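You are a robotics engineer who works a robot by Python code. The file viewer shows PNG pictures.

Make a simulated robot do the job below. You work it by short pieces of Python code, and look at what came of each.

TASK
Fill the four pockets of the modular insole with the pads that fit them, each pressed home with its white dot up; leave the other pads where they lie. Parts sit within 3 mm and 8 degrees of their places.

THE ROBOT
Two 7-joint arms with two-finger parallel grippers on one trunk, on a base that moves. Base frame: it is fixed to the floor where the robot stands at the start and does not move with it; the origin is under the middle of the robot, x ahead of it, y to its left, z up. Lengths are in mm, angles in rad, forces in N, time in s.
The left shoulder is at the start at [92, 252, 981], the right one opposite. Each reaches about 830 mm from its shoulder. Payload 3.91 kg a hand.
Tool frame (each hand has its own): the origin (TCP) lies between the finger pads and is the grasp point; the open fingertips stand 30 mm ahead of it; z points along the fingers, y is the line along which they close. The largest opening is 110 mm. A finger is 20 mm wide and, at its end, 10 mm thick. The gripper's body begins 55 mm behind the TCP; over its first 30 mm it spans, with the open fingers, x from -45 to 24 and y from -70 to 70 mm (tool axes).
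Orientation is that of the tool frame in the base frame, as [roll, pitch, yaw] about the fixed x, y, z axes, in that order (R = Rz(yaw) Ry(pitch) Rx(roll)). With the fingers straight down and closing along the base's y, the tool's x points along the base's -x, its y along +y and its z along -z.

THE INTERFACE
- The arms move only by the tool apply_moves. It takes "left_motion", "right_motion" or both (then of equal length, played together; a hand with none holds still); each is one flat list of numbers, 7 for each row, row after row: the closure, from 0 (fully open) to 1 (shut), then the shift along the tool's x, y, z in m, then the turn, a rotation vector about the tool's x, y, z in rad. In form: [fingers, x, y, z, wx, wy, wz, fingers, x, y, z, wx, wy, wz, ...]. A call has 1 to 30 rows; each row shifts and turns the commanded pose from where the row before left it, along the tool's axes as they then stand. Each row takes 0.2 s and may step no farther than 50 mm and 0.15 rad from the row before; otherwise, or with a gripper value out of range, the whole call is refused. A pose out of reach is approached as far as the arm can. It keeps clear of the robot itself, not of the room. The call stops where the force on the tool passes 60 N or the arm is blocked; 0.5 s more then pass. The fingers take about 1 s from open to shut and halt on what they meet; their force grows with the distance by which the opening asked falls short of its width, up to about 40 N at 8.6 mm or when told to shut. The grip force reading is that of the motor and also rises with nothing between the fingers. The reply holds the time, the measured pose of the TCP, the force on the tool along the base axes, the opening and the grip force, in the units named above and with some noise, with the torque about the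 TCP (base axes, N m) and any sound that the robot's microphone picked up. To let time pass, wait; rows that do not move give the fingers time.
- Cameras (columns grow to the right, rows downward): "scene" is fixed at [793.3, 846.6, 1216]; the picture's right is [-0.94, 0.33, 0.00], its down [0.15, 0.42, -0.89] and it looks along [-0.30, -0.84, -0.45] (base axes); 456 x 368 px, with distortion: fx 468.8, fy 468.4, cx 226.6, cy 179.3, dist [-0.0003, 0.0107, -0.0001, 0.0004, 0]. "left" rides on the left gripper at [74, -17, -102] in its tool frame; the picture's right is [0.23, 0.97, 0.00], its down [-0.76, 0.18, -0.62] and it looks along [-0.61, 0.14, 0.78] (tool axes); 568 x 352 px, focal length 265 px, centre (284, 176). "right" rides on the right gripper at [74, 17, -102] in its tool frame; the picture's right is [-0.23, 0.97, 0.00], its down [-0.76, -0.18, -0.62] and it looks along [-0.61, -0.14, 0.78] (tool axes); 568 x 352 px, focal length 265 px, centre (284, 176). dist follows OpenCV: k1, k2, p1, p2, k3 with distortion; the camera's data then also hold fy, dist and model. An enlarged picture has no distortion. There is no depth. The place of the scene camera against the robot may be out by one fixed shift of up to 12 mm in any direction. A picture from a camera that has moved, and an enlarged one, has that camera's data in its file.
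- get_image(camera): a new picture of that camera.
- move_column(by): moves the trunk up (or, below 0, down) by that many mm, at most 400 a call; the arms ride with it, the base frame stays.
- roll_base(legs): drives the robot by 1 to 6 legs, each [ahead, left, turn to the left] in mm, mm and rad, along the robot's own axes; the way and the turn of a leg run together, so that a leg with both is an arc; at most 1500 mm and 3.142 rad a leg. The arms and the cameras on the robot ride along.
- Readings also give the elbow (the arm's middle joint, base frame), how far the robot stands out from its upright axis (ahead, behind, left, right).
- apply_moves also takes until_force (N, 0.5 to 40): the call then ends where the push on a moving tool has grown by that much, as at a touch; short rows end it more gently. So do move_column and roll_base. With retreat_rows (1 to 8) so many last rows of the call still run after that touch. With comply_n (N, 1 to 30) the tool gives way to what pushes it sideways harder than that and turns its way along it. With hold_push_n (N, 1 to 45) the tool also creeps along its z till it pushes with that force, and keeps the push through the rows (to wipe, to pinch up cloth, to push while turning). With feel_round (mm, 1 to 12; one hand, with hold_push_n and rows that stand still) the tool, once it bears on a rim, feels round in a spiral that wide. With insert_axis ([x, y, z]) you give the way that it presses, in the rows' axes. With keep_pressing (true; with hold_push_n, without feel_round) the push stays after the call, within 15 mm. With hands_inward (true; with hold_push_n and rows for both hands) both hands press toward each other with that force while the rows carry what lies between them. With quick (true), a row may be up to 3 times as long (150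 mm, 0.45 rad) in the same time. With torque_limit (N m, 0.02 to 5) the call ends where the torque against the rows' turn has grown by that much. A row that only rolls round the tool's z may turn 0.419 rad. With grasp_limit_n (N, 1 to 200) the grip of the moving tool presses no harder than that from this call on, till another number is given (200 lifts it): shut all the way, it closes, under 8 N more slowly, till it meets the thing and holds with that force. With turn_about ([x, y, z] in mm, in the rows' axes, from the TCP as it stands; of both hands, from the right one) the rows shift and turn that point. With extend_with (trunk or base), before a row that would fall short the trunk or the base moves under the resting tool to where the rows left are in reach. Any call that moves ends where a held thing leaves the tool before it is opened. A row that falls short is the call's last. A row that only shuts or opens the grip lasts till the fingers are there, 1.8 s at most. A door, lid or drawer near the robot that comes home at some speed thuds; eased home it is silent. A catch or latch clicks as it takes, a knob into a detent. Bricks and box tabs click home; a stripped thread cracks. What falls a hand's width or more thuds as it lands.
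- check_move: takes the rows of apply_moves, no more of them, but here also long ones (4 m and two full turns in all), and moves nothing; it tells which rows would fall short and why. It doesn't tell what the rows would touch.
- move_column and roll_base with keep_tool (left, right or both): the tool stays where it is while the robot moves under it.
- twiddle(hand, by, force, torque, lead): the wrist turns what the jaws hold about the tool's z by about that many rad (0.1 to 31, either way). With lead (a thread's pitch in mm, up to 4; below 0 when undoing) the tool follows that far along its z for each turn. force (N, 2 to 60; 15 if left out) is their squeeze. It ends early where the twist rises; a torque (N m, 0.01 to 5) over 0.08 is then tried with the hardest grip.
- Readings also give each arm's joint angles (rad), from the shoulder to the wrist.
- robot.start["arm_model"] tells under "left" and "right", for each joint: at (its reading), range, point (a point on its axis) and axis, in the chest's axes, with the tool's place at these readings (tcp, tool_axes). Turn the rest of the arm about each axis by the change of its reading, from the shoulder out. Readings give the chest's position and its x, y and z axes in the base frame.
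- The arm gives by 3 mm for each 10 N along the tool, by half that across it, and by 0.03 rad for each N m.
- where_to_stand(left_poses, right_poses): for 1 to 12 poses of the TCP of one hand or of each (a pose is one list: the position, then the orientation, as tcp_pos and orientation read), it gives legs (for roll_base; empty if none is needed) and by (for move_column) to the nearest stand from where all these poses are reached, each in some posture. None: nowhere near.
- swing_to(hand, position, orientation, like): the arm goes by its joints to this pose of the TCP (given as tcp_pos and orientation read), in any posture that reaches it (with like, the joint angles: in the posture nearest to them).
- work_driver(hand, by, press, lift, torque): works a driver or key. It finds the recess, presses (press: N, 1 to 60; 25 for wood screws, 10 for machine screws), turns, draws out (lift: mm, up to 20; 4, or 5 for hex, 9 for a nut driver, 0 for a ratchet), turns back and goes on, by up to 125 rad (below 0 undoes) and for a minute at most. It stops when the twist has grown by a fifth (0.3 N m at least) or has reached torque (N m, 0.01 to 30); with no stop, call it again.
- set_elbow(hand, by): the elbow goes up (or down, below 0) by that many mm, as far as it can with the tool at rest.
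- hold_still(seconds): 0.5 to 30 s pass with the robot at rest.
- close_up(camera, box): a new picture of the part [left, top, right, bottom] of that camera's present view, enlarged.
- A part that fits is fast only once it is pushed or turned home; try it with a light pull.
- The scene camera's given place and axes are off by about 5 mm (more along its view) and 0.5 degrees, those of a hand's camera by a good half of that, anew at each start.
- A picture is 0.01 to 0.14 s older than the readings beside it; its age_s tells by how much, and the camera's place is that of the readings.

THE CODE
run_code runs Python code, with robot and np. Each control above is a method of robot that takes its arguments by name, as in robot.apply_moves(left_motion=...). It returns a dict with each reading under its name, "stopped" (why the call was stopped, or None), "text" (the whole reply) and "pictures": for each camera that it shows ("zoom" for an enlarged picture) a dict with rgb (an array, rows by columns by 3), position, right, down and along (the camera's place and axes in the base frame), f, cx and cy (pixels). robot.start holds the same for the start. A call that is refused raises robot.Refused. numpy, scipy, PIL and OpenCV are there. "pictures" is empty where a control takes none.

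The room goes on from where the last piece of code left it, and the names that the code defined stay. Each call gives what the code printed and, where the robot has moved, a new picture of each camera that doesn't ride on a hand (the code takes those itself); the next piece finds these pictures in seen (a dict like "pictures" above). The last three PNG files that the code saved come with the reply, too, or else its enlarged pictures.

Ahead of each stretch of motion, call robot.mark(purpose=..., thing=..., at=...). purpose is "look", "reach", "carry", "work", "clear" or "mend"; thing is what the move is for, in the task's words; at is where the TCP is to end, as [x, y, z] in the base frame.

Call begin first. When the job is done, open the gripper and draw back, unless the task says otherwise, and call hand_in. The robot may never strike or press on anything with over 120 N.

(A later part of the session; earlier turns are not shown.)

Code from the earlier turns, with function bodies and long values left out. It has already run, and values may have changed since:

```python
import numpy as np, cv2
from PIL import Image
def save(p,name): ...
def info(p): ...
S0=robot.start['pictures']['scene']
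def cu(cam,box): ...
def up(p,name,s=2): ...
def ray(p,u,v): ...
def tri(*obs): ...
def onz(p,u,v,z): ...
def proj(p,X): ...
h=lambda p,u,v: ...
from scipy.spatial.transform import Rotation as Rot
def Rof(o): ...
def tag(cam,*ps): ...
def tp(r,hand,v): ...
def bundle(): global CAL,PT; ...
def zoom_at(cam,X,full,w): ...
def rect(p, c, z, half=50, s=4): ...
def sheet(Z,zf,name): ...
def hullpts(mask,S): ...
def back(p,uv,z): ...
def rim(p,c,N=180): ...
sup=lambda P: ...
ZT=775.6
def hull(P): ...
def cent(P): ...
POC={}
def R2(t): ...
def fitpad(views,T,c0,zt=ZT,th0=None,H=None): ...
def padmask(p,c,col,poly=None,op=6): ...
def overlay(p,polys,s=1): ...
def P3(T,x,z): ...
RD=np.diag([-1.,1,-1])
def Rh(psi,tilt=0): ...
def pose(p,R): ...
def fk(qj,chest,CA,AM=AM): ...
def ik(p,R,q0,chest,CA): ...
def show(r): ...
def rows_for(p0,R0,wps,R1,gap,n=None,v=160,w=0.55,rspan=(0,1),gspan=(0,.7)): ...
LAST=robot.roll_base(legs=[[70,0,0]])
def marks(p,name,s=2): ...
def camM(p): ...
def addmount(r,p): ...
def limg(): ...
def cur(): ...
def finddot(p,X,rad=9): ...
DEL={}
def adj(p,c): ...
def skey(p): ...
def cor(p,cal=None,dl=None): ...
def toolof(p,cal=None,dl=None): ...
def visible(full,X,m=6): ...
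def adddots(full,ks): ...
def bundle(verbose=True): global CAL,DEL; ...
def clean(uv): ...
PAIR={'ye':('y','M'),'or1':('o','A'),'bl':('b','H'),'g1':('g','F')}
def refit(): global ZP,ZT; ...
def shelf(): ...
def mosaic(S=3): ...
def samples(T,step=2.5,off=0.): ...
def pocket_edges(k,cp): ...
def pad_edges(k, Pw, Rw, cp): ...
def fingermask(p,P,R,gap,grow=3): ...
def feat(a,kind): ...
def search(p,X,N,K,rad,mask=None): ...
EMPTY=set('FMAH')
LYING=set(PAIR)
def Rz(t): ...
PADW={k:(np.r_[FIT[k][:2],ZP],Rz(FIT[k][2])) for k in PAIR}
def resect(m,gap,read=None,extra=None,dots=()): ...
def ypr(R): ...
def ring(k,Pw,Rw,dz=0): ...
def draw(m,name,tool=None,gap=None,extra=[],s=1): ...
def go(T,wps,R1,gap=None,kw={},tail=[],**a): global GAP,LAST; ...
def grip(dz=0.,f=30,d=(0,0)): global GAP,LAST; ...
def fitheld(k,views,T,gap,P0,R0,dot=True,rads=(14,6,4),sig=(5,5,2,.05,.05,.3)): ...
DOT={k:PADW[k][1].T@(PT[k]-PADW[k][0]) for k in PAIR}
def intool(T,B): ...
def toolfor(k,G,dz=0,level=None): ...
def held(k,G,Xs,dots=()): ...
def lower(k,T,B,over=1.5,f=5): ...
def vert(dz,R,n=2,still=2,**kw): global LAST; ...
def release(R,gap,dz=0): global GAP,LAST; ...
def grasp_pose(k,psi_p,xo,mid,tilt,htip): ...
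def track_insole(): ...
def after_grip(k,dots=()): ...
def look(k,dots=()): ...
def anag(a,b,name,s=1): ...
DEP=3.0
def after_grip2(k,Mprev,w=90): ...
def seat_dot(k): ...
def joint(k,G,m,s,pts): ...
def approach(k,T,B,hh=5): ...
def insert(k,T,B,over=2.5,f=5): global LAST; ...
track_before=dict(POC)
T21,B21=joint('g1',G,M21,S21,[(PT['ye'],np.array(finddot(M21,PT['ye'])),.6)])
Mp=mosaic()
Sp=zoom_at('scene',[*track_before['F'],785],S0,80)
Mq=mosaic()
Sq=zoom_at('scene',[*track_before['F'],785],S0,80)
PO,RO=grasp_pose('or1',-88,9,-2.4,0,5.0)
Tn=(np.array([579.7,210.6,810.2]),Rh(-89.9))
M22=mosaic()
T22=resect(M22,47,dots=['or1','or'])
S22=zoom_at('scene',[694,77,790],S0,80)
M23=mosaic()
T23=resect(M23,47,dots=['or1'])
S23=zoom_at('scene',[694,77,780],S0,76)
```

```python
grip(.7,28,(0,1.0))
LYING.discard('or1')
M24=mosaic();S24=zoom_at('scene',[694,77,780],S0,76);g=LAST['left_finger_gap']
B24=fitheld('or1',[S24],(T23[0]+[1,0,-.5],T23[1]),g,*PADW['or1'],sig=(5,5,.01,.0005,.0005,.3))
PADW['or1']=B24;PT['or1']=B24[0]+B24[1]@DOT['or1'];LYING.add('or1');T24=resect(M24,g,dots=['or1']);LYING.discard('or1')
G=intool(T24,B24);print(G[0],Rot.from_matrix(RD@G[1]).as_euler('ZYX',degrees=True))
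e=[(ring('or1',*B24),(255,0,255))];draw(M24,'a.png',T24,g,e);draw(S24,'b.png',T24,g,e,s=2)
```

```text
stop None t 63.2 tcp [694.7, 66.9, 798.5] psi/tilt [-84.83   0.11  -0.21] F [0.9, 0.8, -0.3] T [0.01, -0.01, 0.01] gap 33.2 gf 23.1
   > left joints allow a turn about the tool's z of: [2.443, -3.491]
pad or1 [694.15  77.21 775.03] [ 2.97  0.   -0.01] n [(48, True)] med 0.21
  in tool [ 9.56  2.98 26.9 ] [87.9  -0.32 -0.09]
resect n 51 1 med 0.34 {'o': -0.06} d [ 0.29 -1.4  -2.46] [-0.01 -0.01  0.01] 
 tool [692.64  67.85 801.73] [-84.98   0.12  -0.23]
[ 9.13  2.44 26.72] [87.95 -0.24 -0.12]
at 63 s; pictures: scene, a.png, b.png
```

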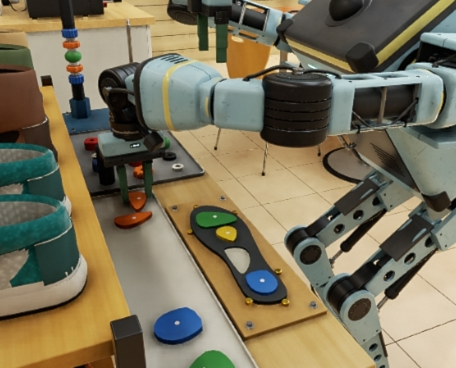

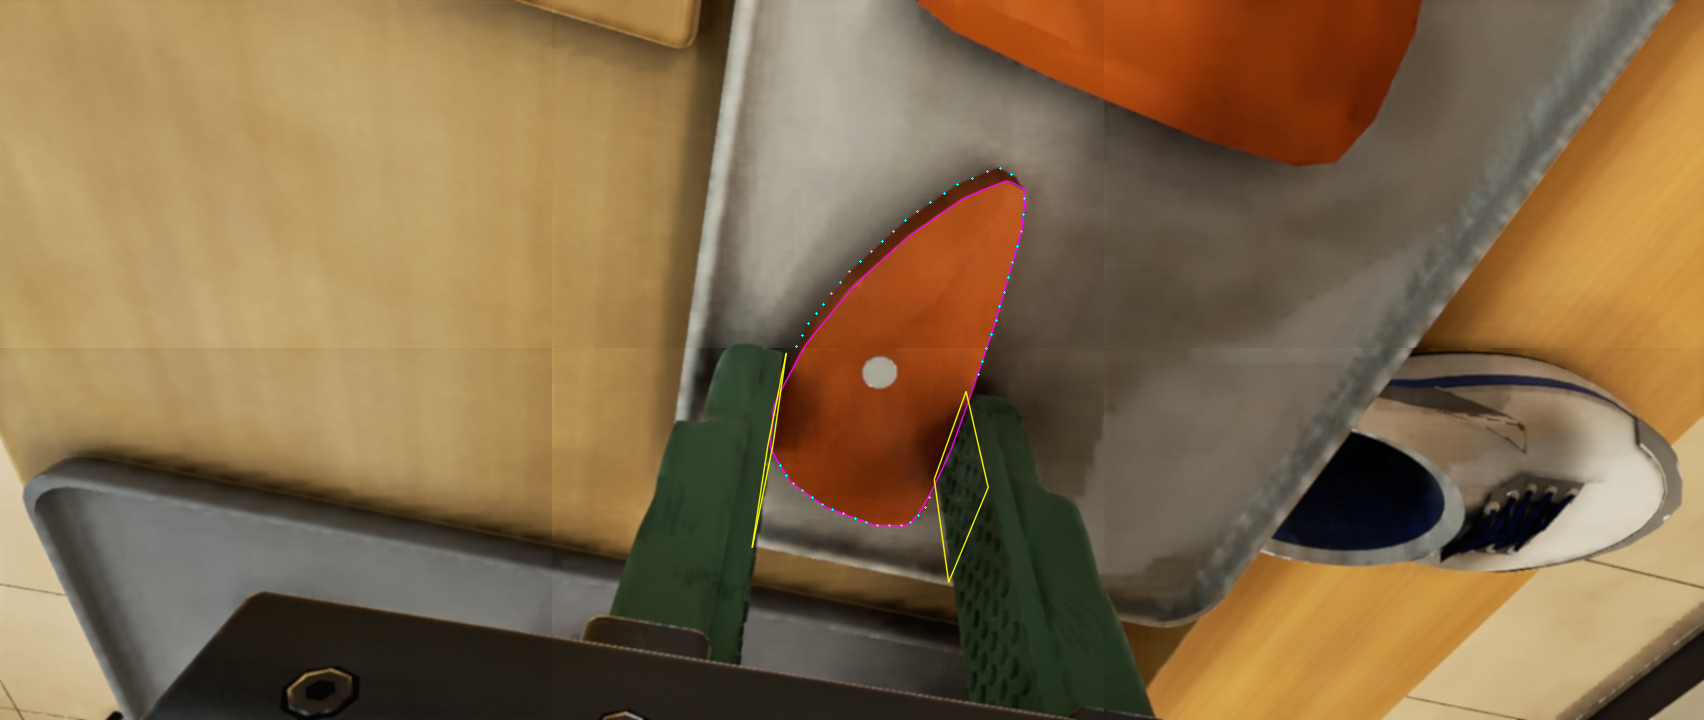

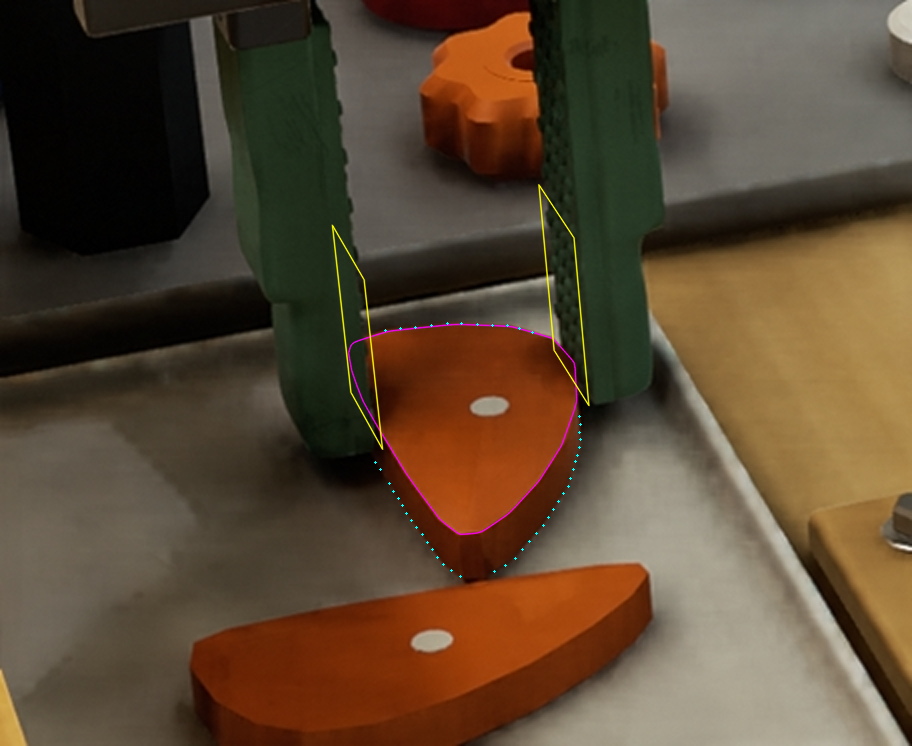

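```python
for k in ('ye','bl','g1'): seat_dot(k)
P,R=toolfor('or1',G,8,0);print(P,ypr(R))
robot.mark(purpose='carry',thing='orange arch pad',at=[float(v) for v in toolfor('or1',G,0,0)[0]])
go(T24,[T24[0]+[-2,2,22],[635,190,848],P+[3,-5,17],P],R,rspan=(.1,.9),v=140)
M25=mosaic();S25=zoom_at('scene',[*POC['A'],785],S0,80);DEL[skey(M25)]=np.array([.2,1.,-2.5,0,0,0])
pts=[(PT[k],np.array(finddot(M25,PT[k])),.6) for k in ('ye','bl') if finddot(M25,PT[k])];print(len(pts))
T25,B25=joint('or1',G,M25,S25,pts)
print(finddot(M24,PT['or1']),finddot(M25,B25[0]+B25[1]@DOT['or1']))
```

```text
dot ye True [0.08 0.03 0.  ]
dot bl True [ 0.07 -0.2   0.  ]
dot g1 True [-0.19  0.12  0.  ]
[577.98 304.87 816.62] [-87.95   0.     0.  ]
13 rows
stop None t 66.2 tcp [578.1, 302.0, 813.1] psi/tilt [-87.75   0.06   0.03] F [0.4, 0.6, -0.5] T [-0.02, 0.01, 0.02] gap 33.0 gf 24.3
   > left joints allow a turn about the tool's z of: [2.269, -3.665]
1
res [-0.33 -0.35  1.83  0.61] True 42 [ 1.17  1.28 -2.31 -0.   -0.   -0.  ] 
tool [578.88 301.97 815.74] [-87.91   0.15   0.06] off [ 0.93 -2.83  7.15] [ 0.04 -0.29  0.03]
(np.float64(879.6538461538462), np.float64(372.68552036199094)) (np.float64(879.7380952380952), np.float64(372.5532879818594))
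at 66 s; pictures: scene, a.png, b.png
```

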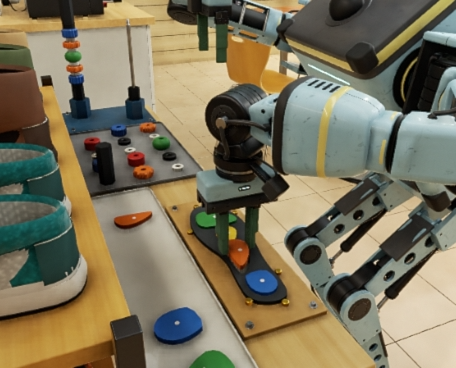

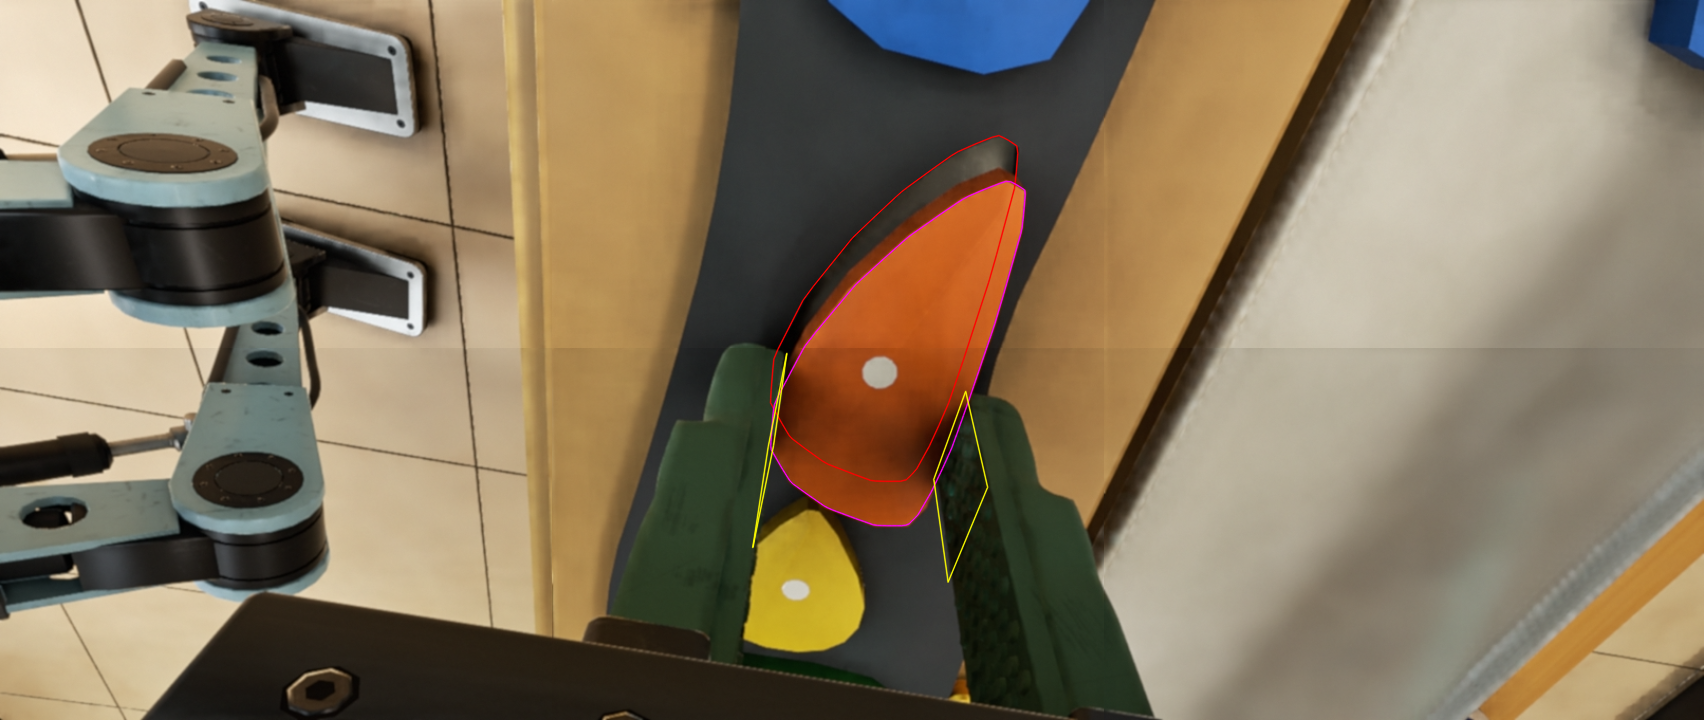

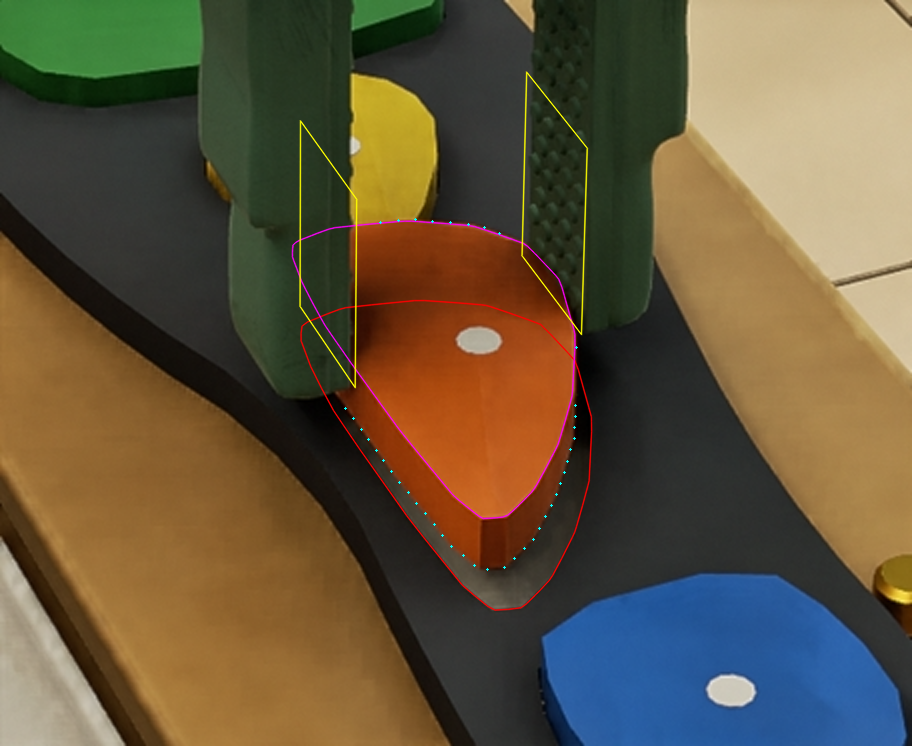

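```python
approach('or1',T25,B25,4.8)
M26=mosaic();S26=zoom_at('scene',[*POC['A'],785],S0,80);DEL[skey(M26)]=np.array([.2,1.,-2.5,0,0,0])
T26,B26=joint('or1',G,M26,S26,[(PT['ye'],np.array(finddot(M26,PT['ye'])),.6)])
im=np.array(Image.open('a.png'))[0:560,650:1150];Image.fromarray((255*(cv2.resize(im,None,fx=2,fy=2,interpolation=cv2.INTER_CUBIC)/255)**.6).astype(np.uint8)).save('a.png')
```

```text
2 rows
stop None t 66.8 tcp [577.5, 304.8, 812.6] psi/tilt [-87.75   0.06   0.03] F [-0.7, -0.5, 0.0] T [0.02, 0.0, 0.0] gap 33.0 gf 24.0
   > left joints allow a turn about the tool's z of: [2.269, -3.665]
res [-0.56 -0.95  1.93  0.73] True 42 [ 0.71  1.95 -1.41 -0.   -0.    0.  ] 
tool [578.79 304.97 815.11] [-87.95   0.08  -0.  ] off [0.81 0.14 6.5 ] [ 0.01 -0.23 -0.03]
at 67 s; pictures: scene, b.png, a.png
```

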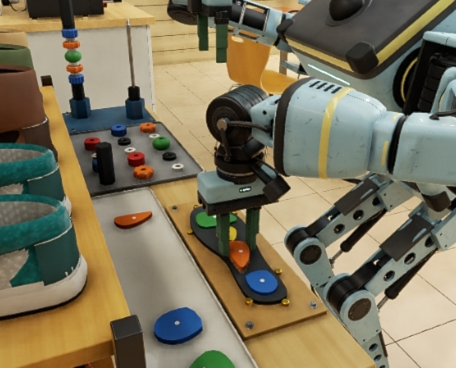

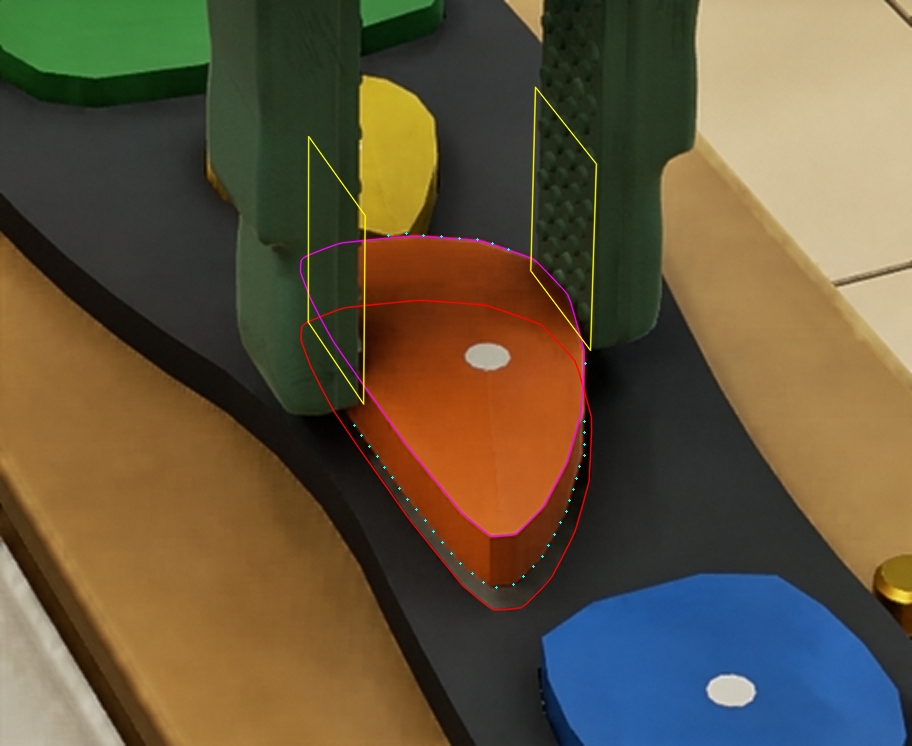

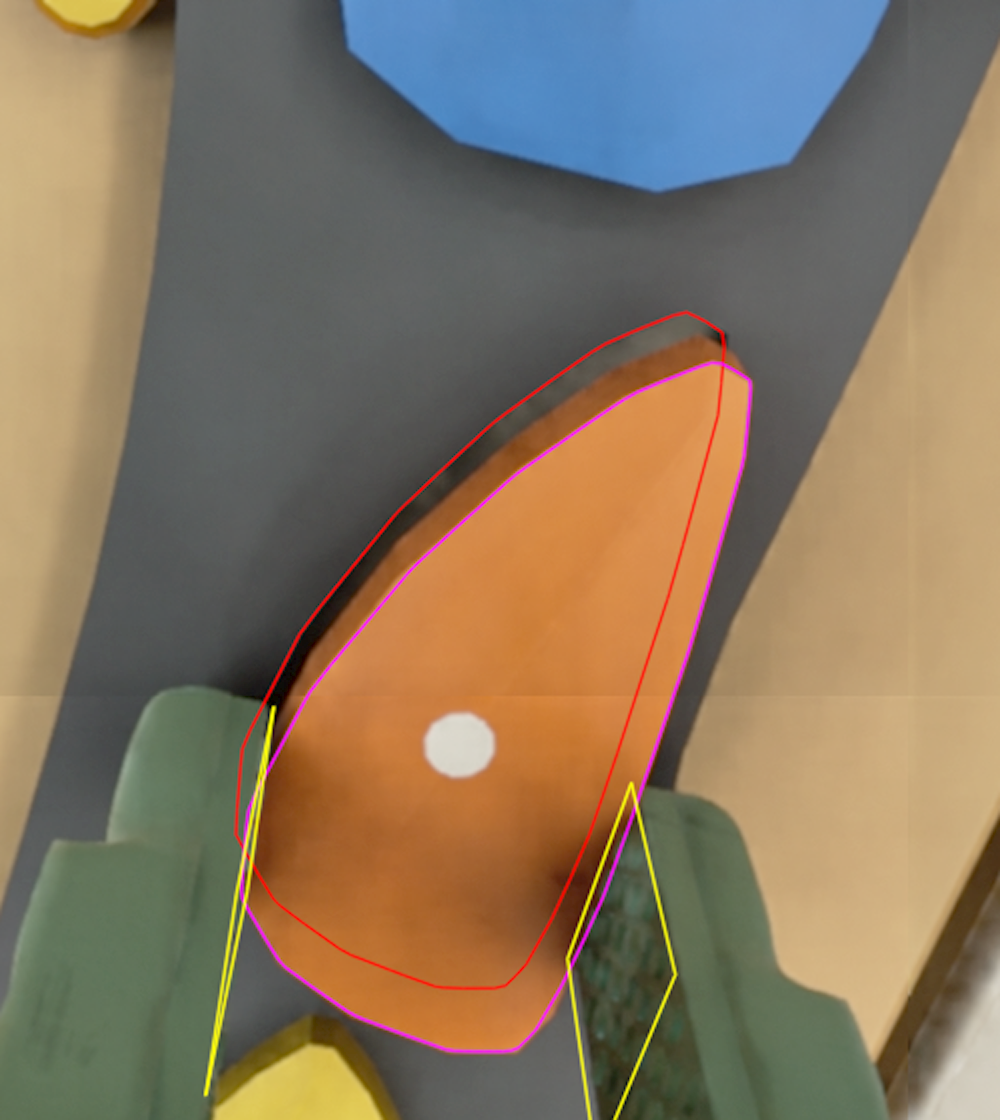

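```python
insert('or1',T26,(B26[0]-[.5,.2,1.0],B26[1]),over=2.2)
M27=mosaic();S27=zoom_at('scene',[*POC['A'],785],S0,80)
Xo=np.r_[POC['A'],ZT-2.9+8]+DOT['or1'];print(onz(cor(S27),*finddot(S27,Xo),Xo[2])-Xo)
draw(S27,'b.png',None,0,[(ring('or1',np.r_[POC['A'],ZT-DEP+8],np.eye(3)),(255,0,255))],s=2);save(M27,'a.png')
```

```text
stop stopped in row 4 (left hand): the force on the tool changed by as much as was asked; the commanded pose now lies on the row's line, as far along as the tool got t 68.5 tcp [577.2, 305.7, 805.9] psi/tilt [-87.75   0.06  -0.03] F [0.7, 0.2, -0.1] T [0.01, 0.01, 0.05] gap 33.0 gf 23.8
   > left joints allow a turn about the tool's z of: [2.269, -3.665]
   > heard: snap
   > stopped in row 4 (left hand): the force on the tool changed by as much as was asked; the commanded pose now lies on the row's line, as far along as the tool got
[-0.03 -0.02  0.  ]
at 68 s; pictures: scene, b.png, a.png
```

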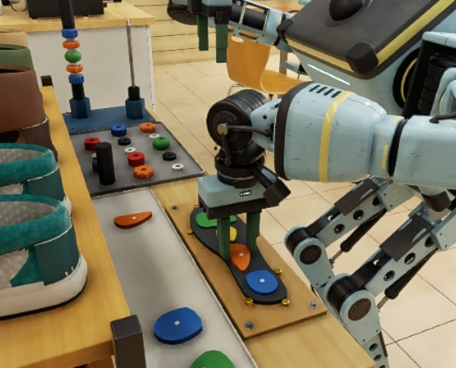

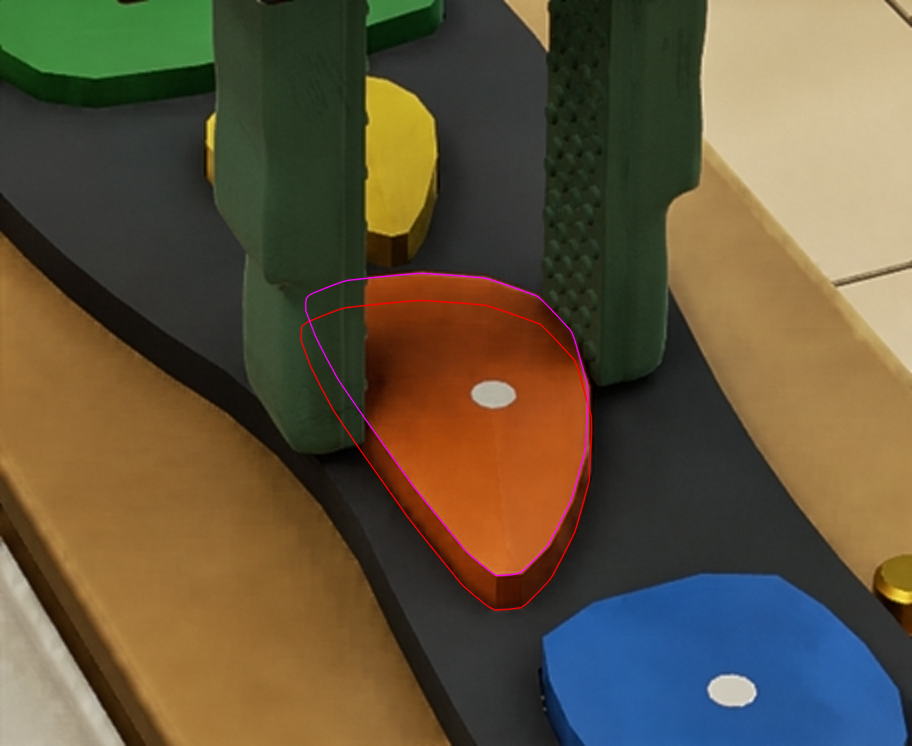

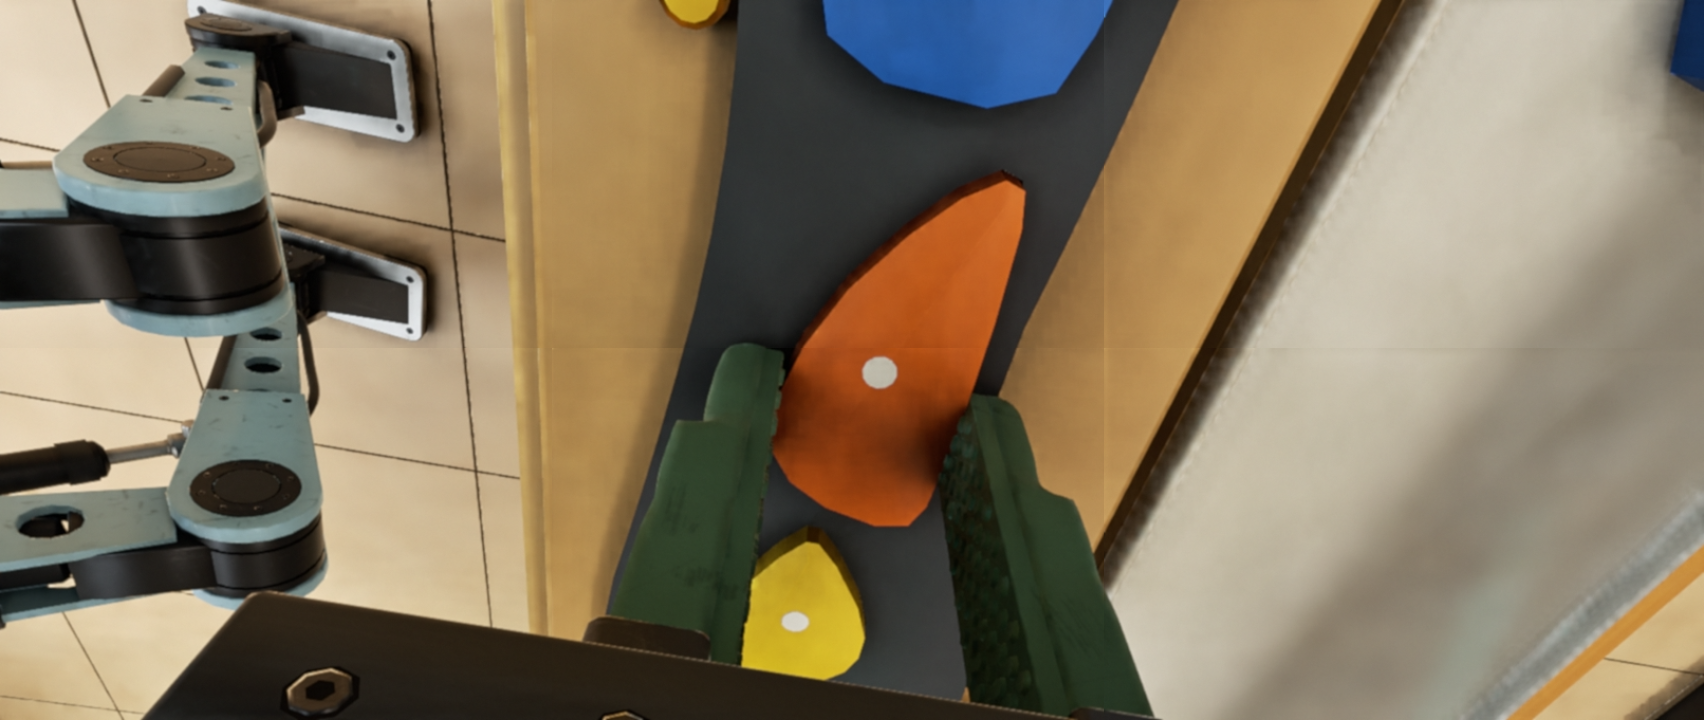

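```python
robot.mark(purpose='work',thing='orange arch pad',at=[578,305,808.6])
vert(-5,T26[1],2,0)
Mp=mosaic();Sp=zoom_at('scene',[*POC['A'],785],S0,80)
vert(7.8,T26[1],4,0)
Mq=mosaic();Sq=zoom_at('scene',[*POC['A'],785],S0,80);anag(Mp,Mq,'a.png');anag(Sp,Sq,'b.png',2)
```

```text
stop None t 69.0 tcp [577.1, 305.8, 805.8] psi/tilt [-87.81  -0.11   0.15] F [-0.3, -0.9, 11.1] T [0.05, 0.19, 0.02] gap 32.9 gf 23.0
   > left joints allow a turn about the tool's z of: [2.269, -3.665]
stop None t 70.1 tcp [576.6, 306.5, 808.3] psi/tilt [-87.75  -0.11   0.26] F [0.0, 0.2, -0.1] T [0.0, 0.01, 0.02] gap 32.9 gf 23.1
   > left joints allow a turn about the tool's z of: [2.269, -3.665]
at 70 s; pictures: scene, a.png, b.png
```

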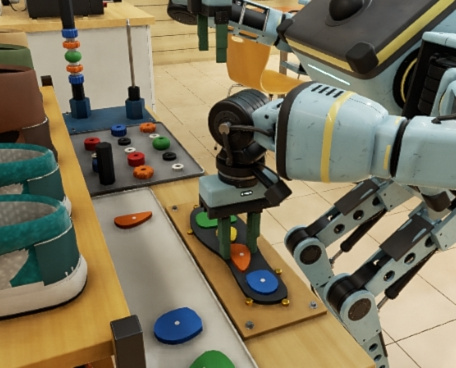

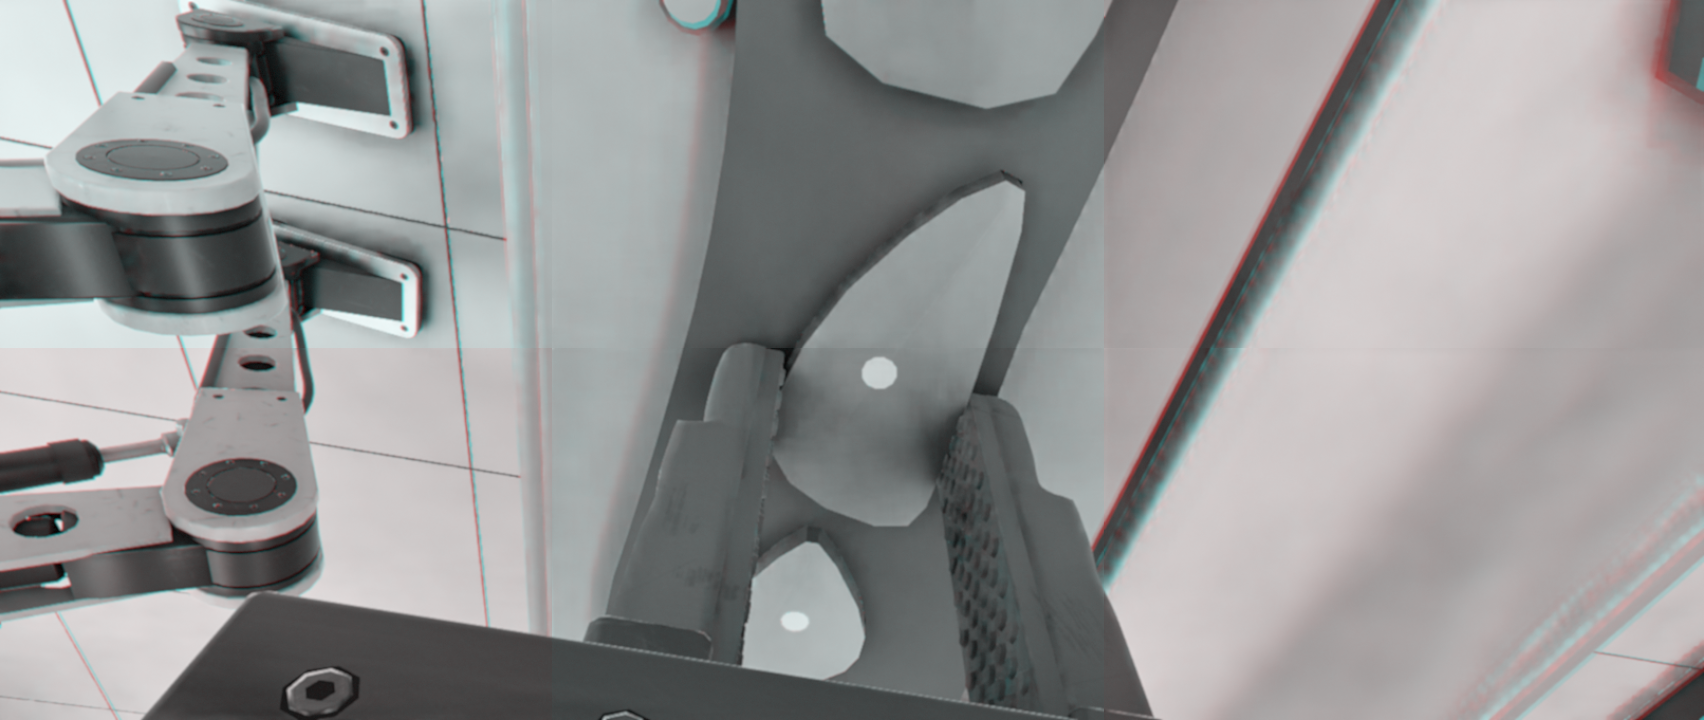

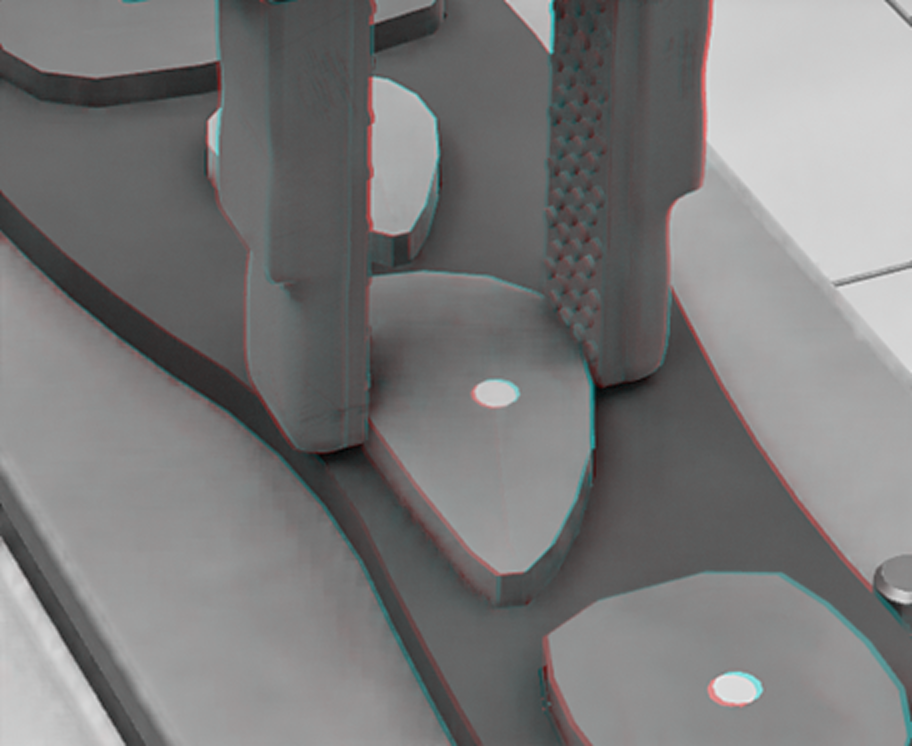

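```python
vert(1.1,T26[1],1,0)
Mq=mosaic();Sq=zoom_at('scene',[*POC['A'],785],S0,80);anag(Mp,Mq,'a.png');anag(Sp,Sq,'b.png',2)
```

```text
stop None t 70.7 tcp [576.7, 306.5, 808.7] psi/tilt [-87.75  -0.11   0.26] F [-0.7, -0.7, -1.1] T [0.02, 0.04, 0.05] gap 32.9 gf 23.7
   > left joints allow a turn about the tool's z of: [2.269, -3.665]
at 71 s; pictures: scene, a.png, b.png
```

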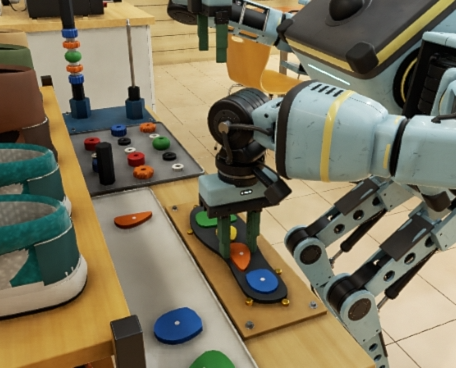

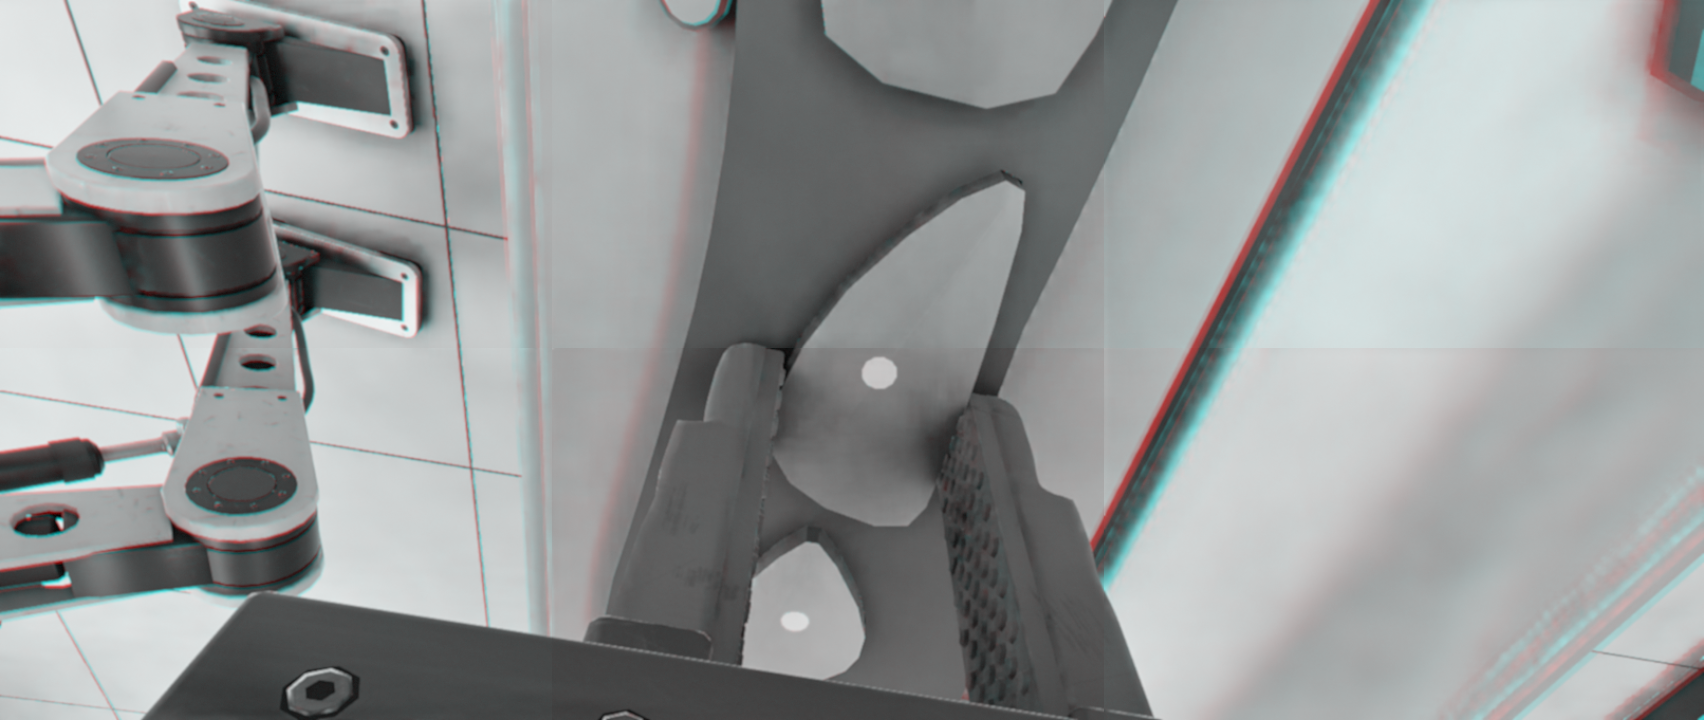

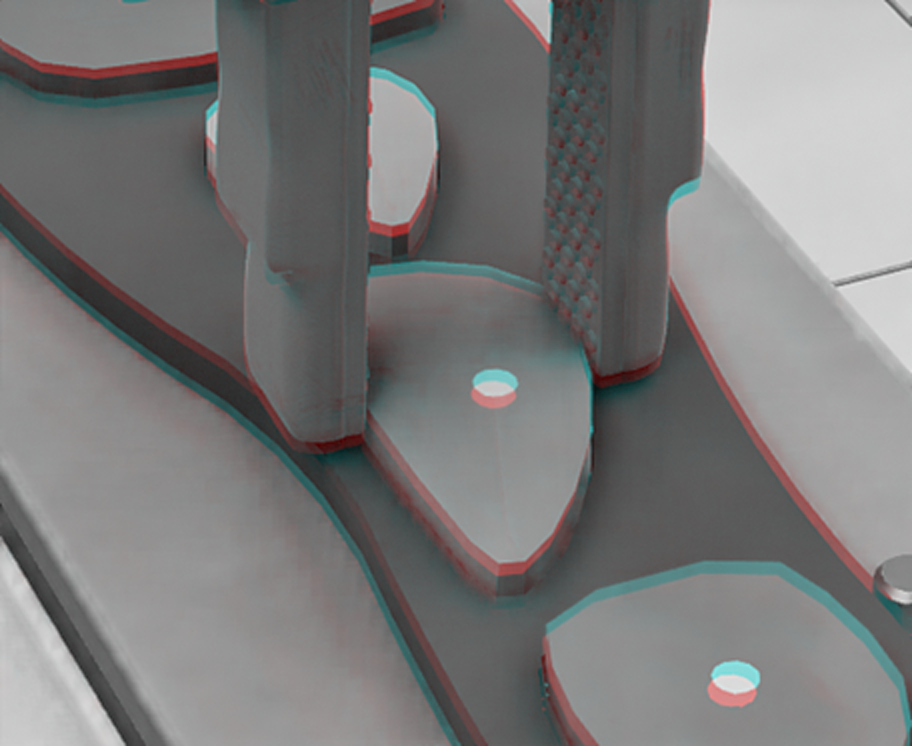

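```python
robot.mark(purpose='clear',thing='orange arch pad',at=[520,310,950])
release(T26[1],46,-3.0)
Tn=(np.array([578,305,808.8]),Rh(-87.9))
go(Tn,[Tn[0]+[-1,0,28],[520,310,950]],Tn[1],gap=110,gspan=(.15,.85))
Sz=zoom_at('scene',[578,300,777],S0,150)
e=[(ring(k,np.r_[POC[PAIR[k][1]],ZT-DEP+8],np.eye(3)),(255,0,255)) for k in PAIR];EMPTY=set();draw(Sz,'a.png',None,0,e,s=2)
for k in PAIR: seat_dot(k)
for k in ('or','BL'):
    s=zoom_at('scene',PT[k],S0,76);print(k,onz(cor(s),*finddot(s,PT[k]),PT[k][2])-PT[k])
Sn=robot.get_image(camera='scene')['pictures']['scene'];anag(S0,Sn,'b.png',2);up(limg(),'c.png')
```

```text
stop None t 71.8 tcp [577.4, 306.9, 805.6] psi/tilt [-87.75  -0.11   0.26] F [-0.2, 0.4, 0.5] T [-0.01, -0.02, -0.02] gap 45.9 gf 0.0
   > left joints allow a turn about the tool's z of: [2.269, -3.665]
7 rows
stop None t 73.7 tcp [518.5, 310.2, 945.9] psi/tilt [-87.81   0.     0.32] F [0.2, 0.7, -0.7] T [-0.01, 0.01, -0.01] gap 109.6 gf 0.0
   > left joints allow a turn about the tool's z of: [2.443, -3.491]
dot ye True [0.32 0.56 0.  ]
dot or1 True [-0.03  0.52  0.  ]
dot bl True [-0.22  0.4   0.  ]
dot g1 True [0.17 0.7  0.  ]
or [ 0.02 -0.03  0.  ]
BL [ 0.06 -0.06  0.  ]
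at 74 s; pictures: scene, a.png, b.png, c.png
```

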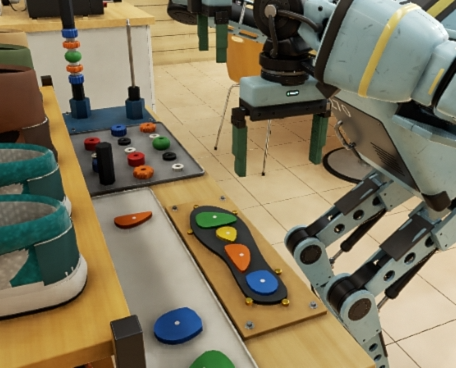

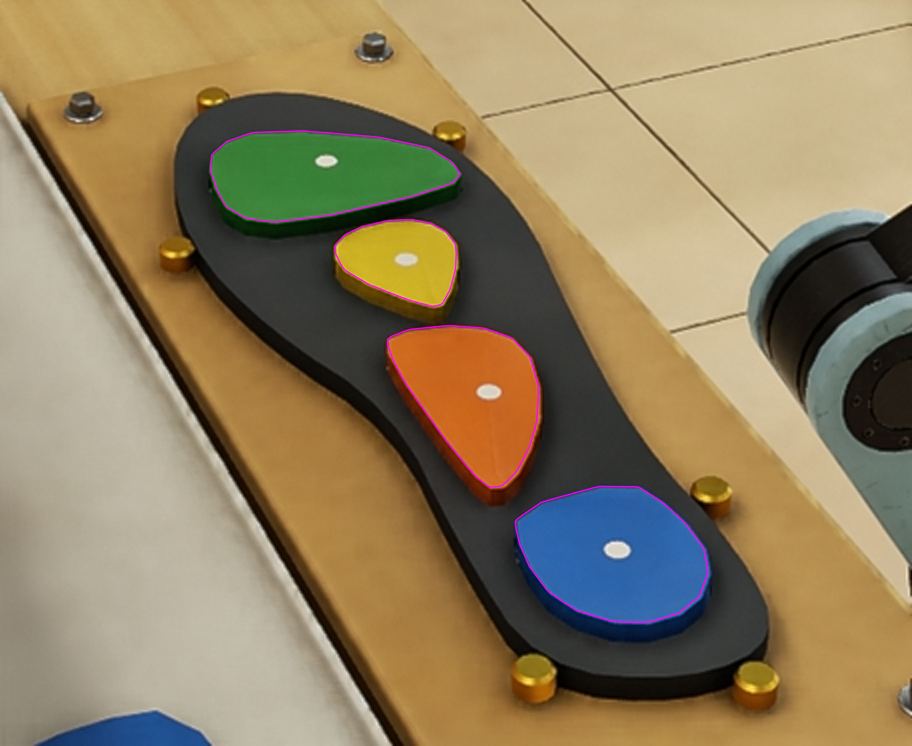

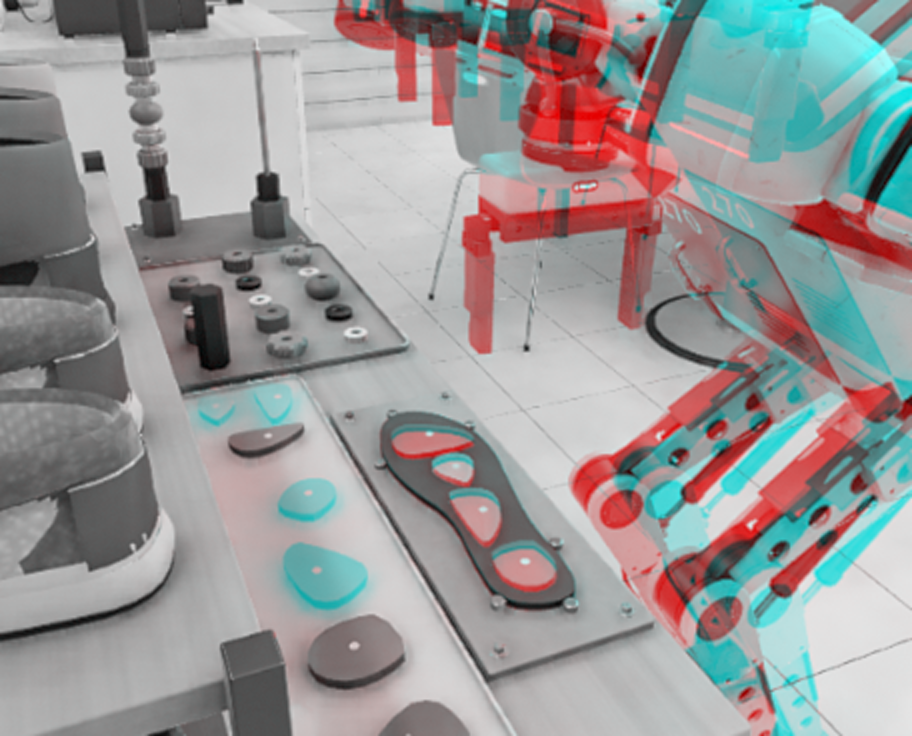

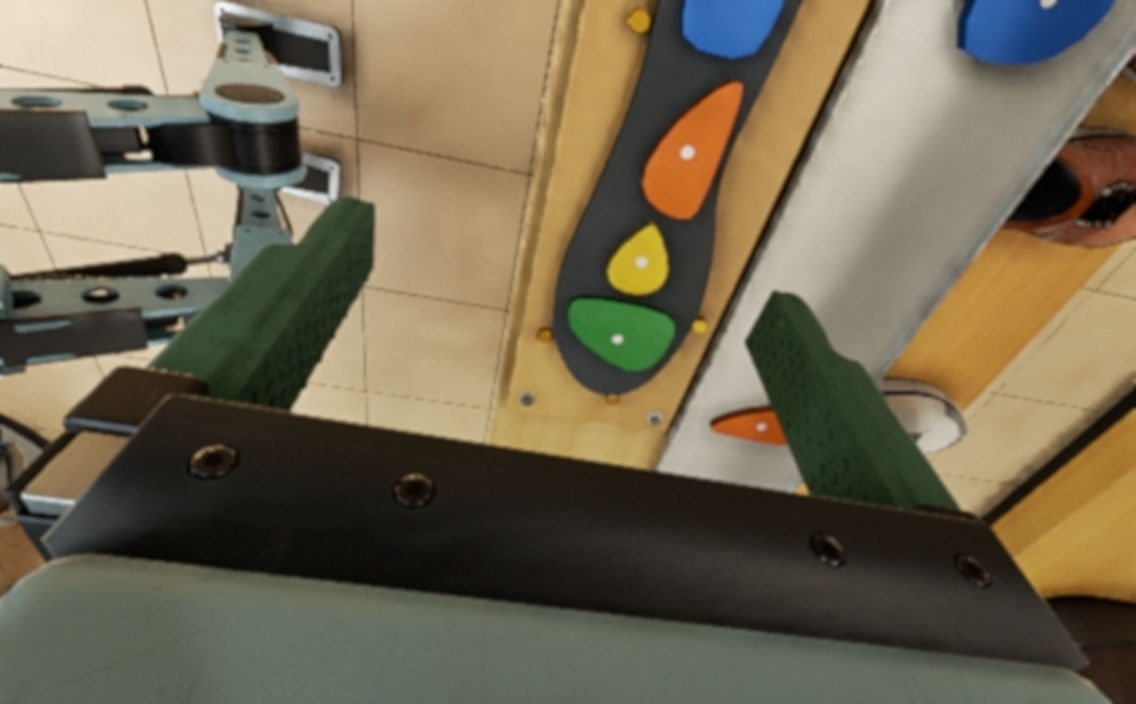

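Request:
hand_in()

```text
Handed in.
```

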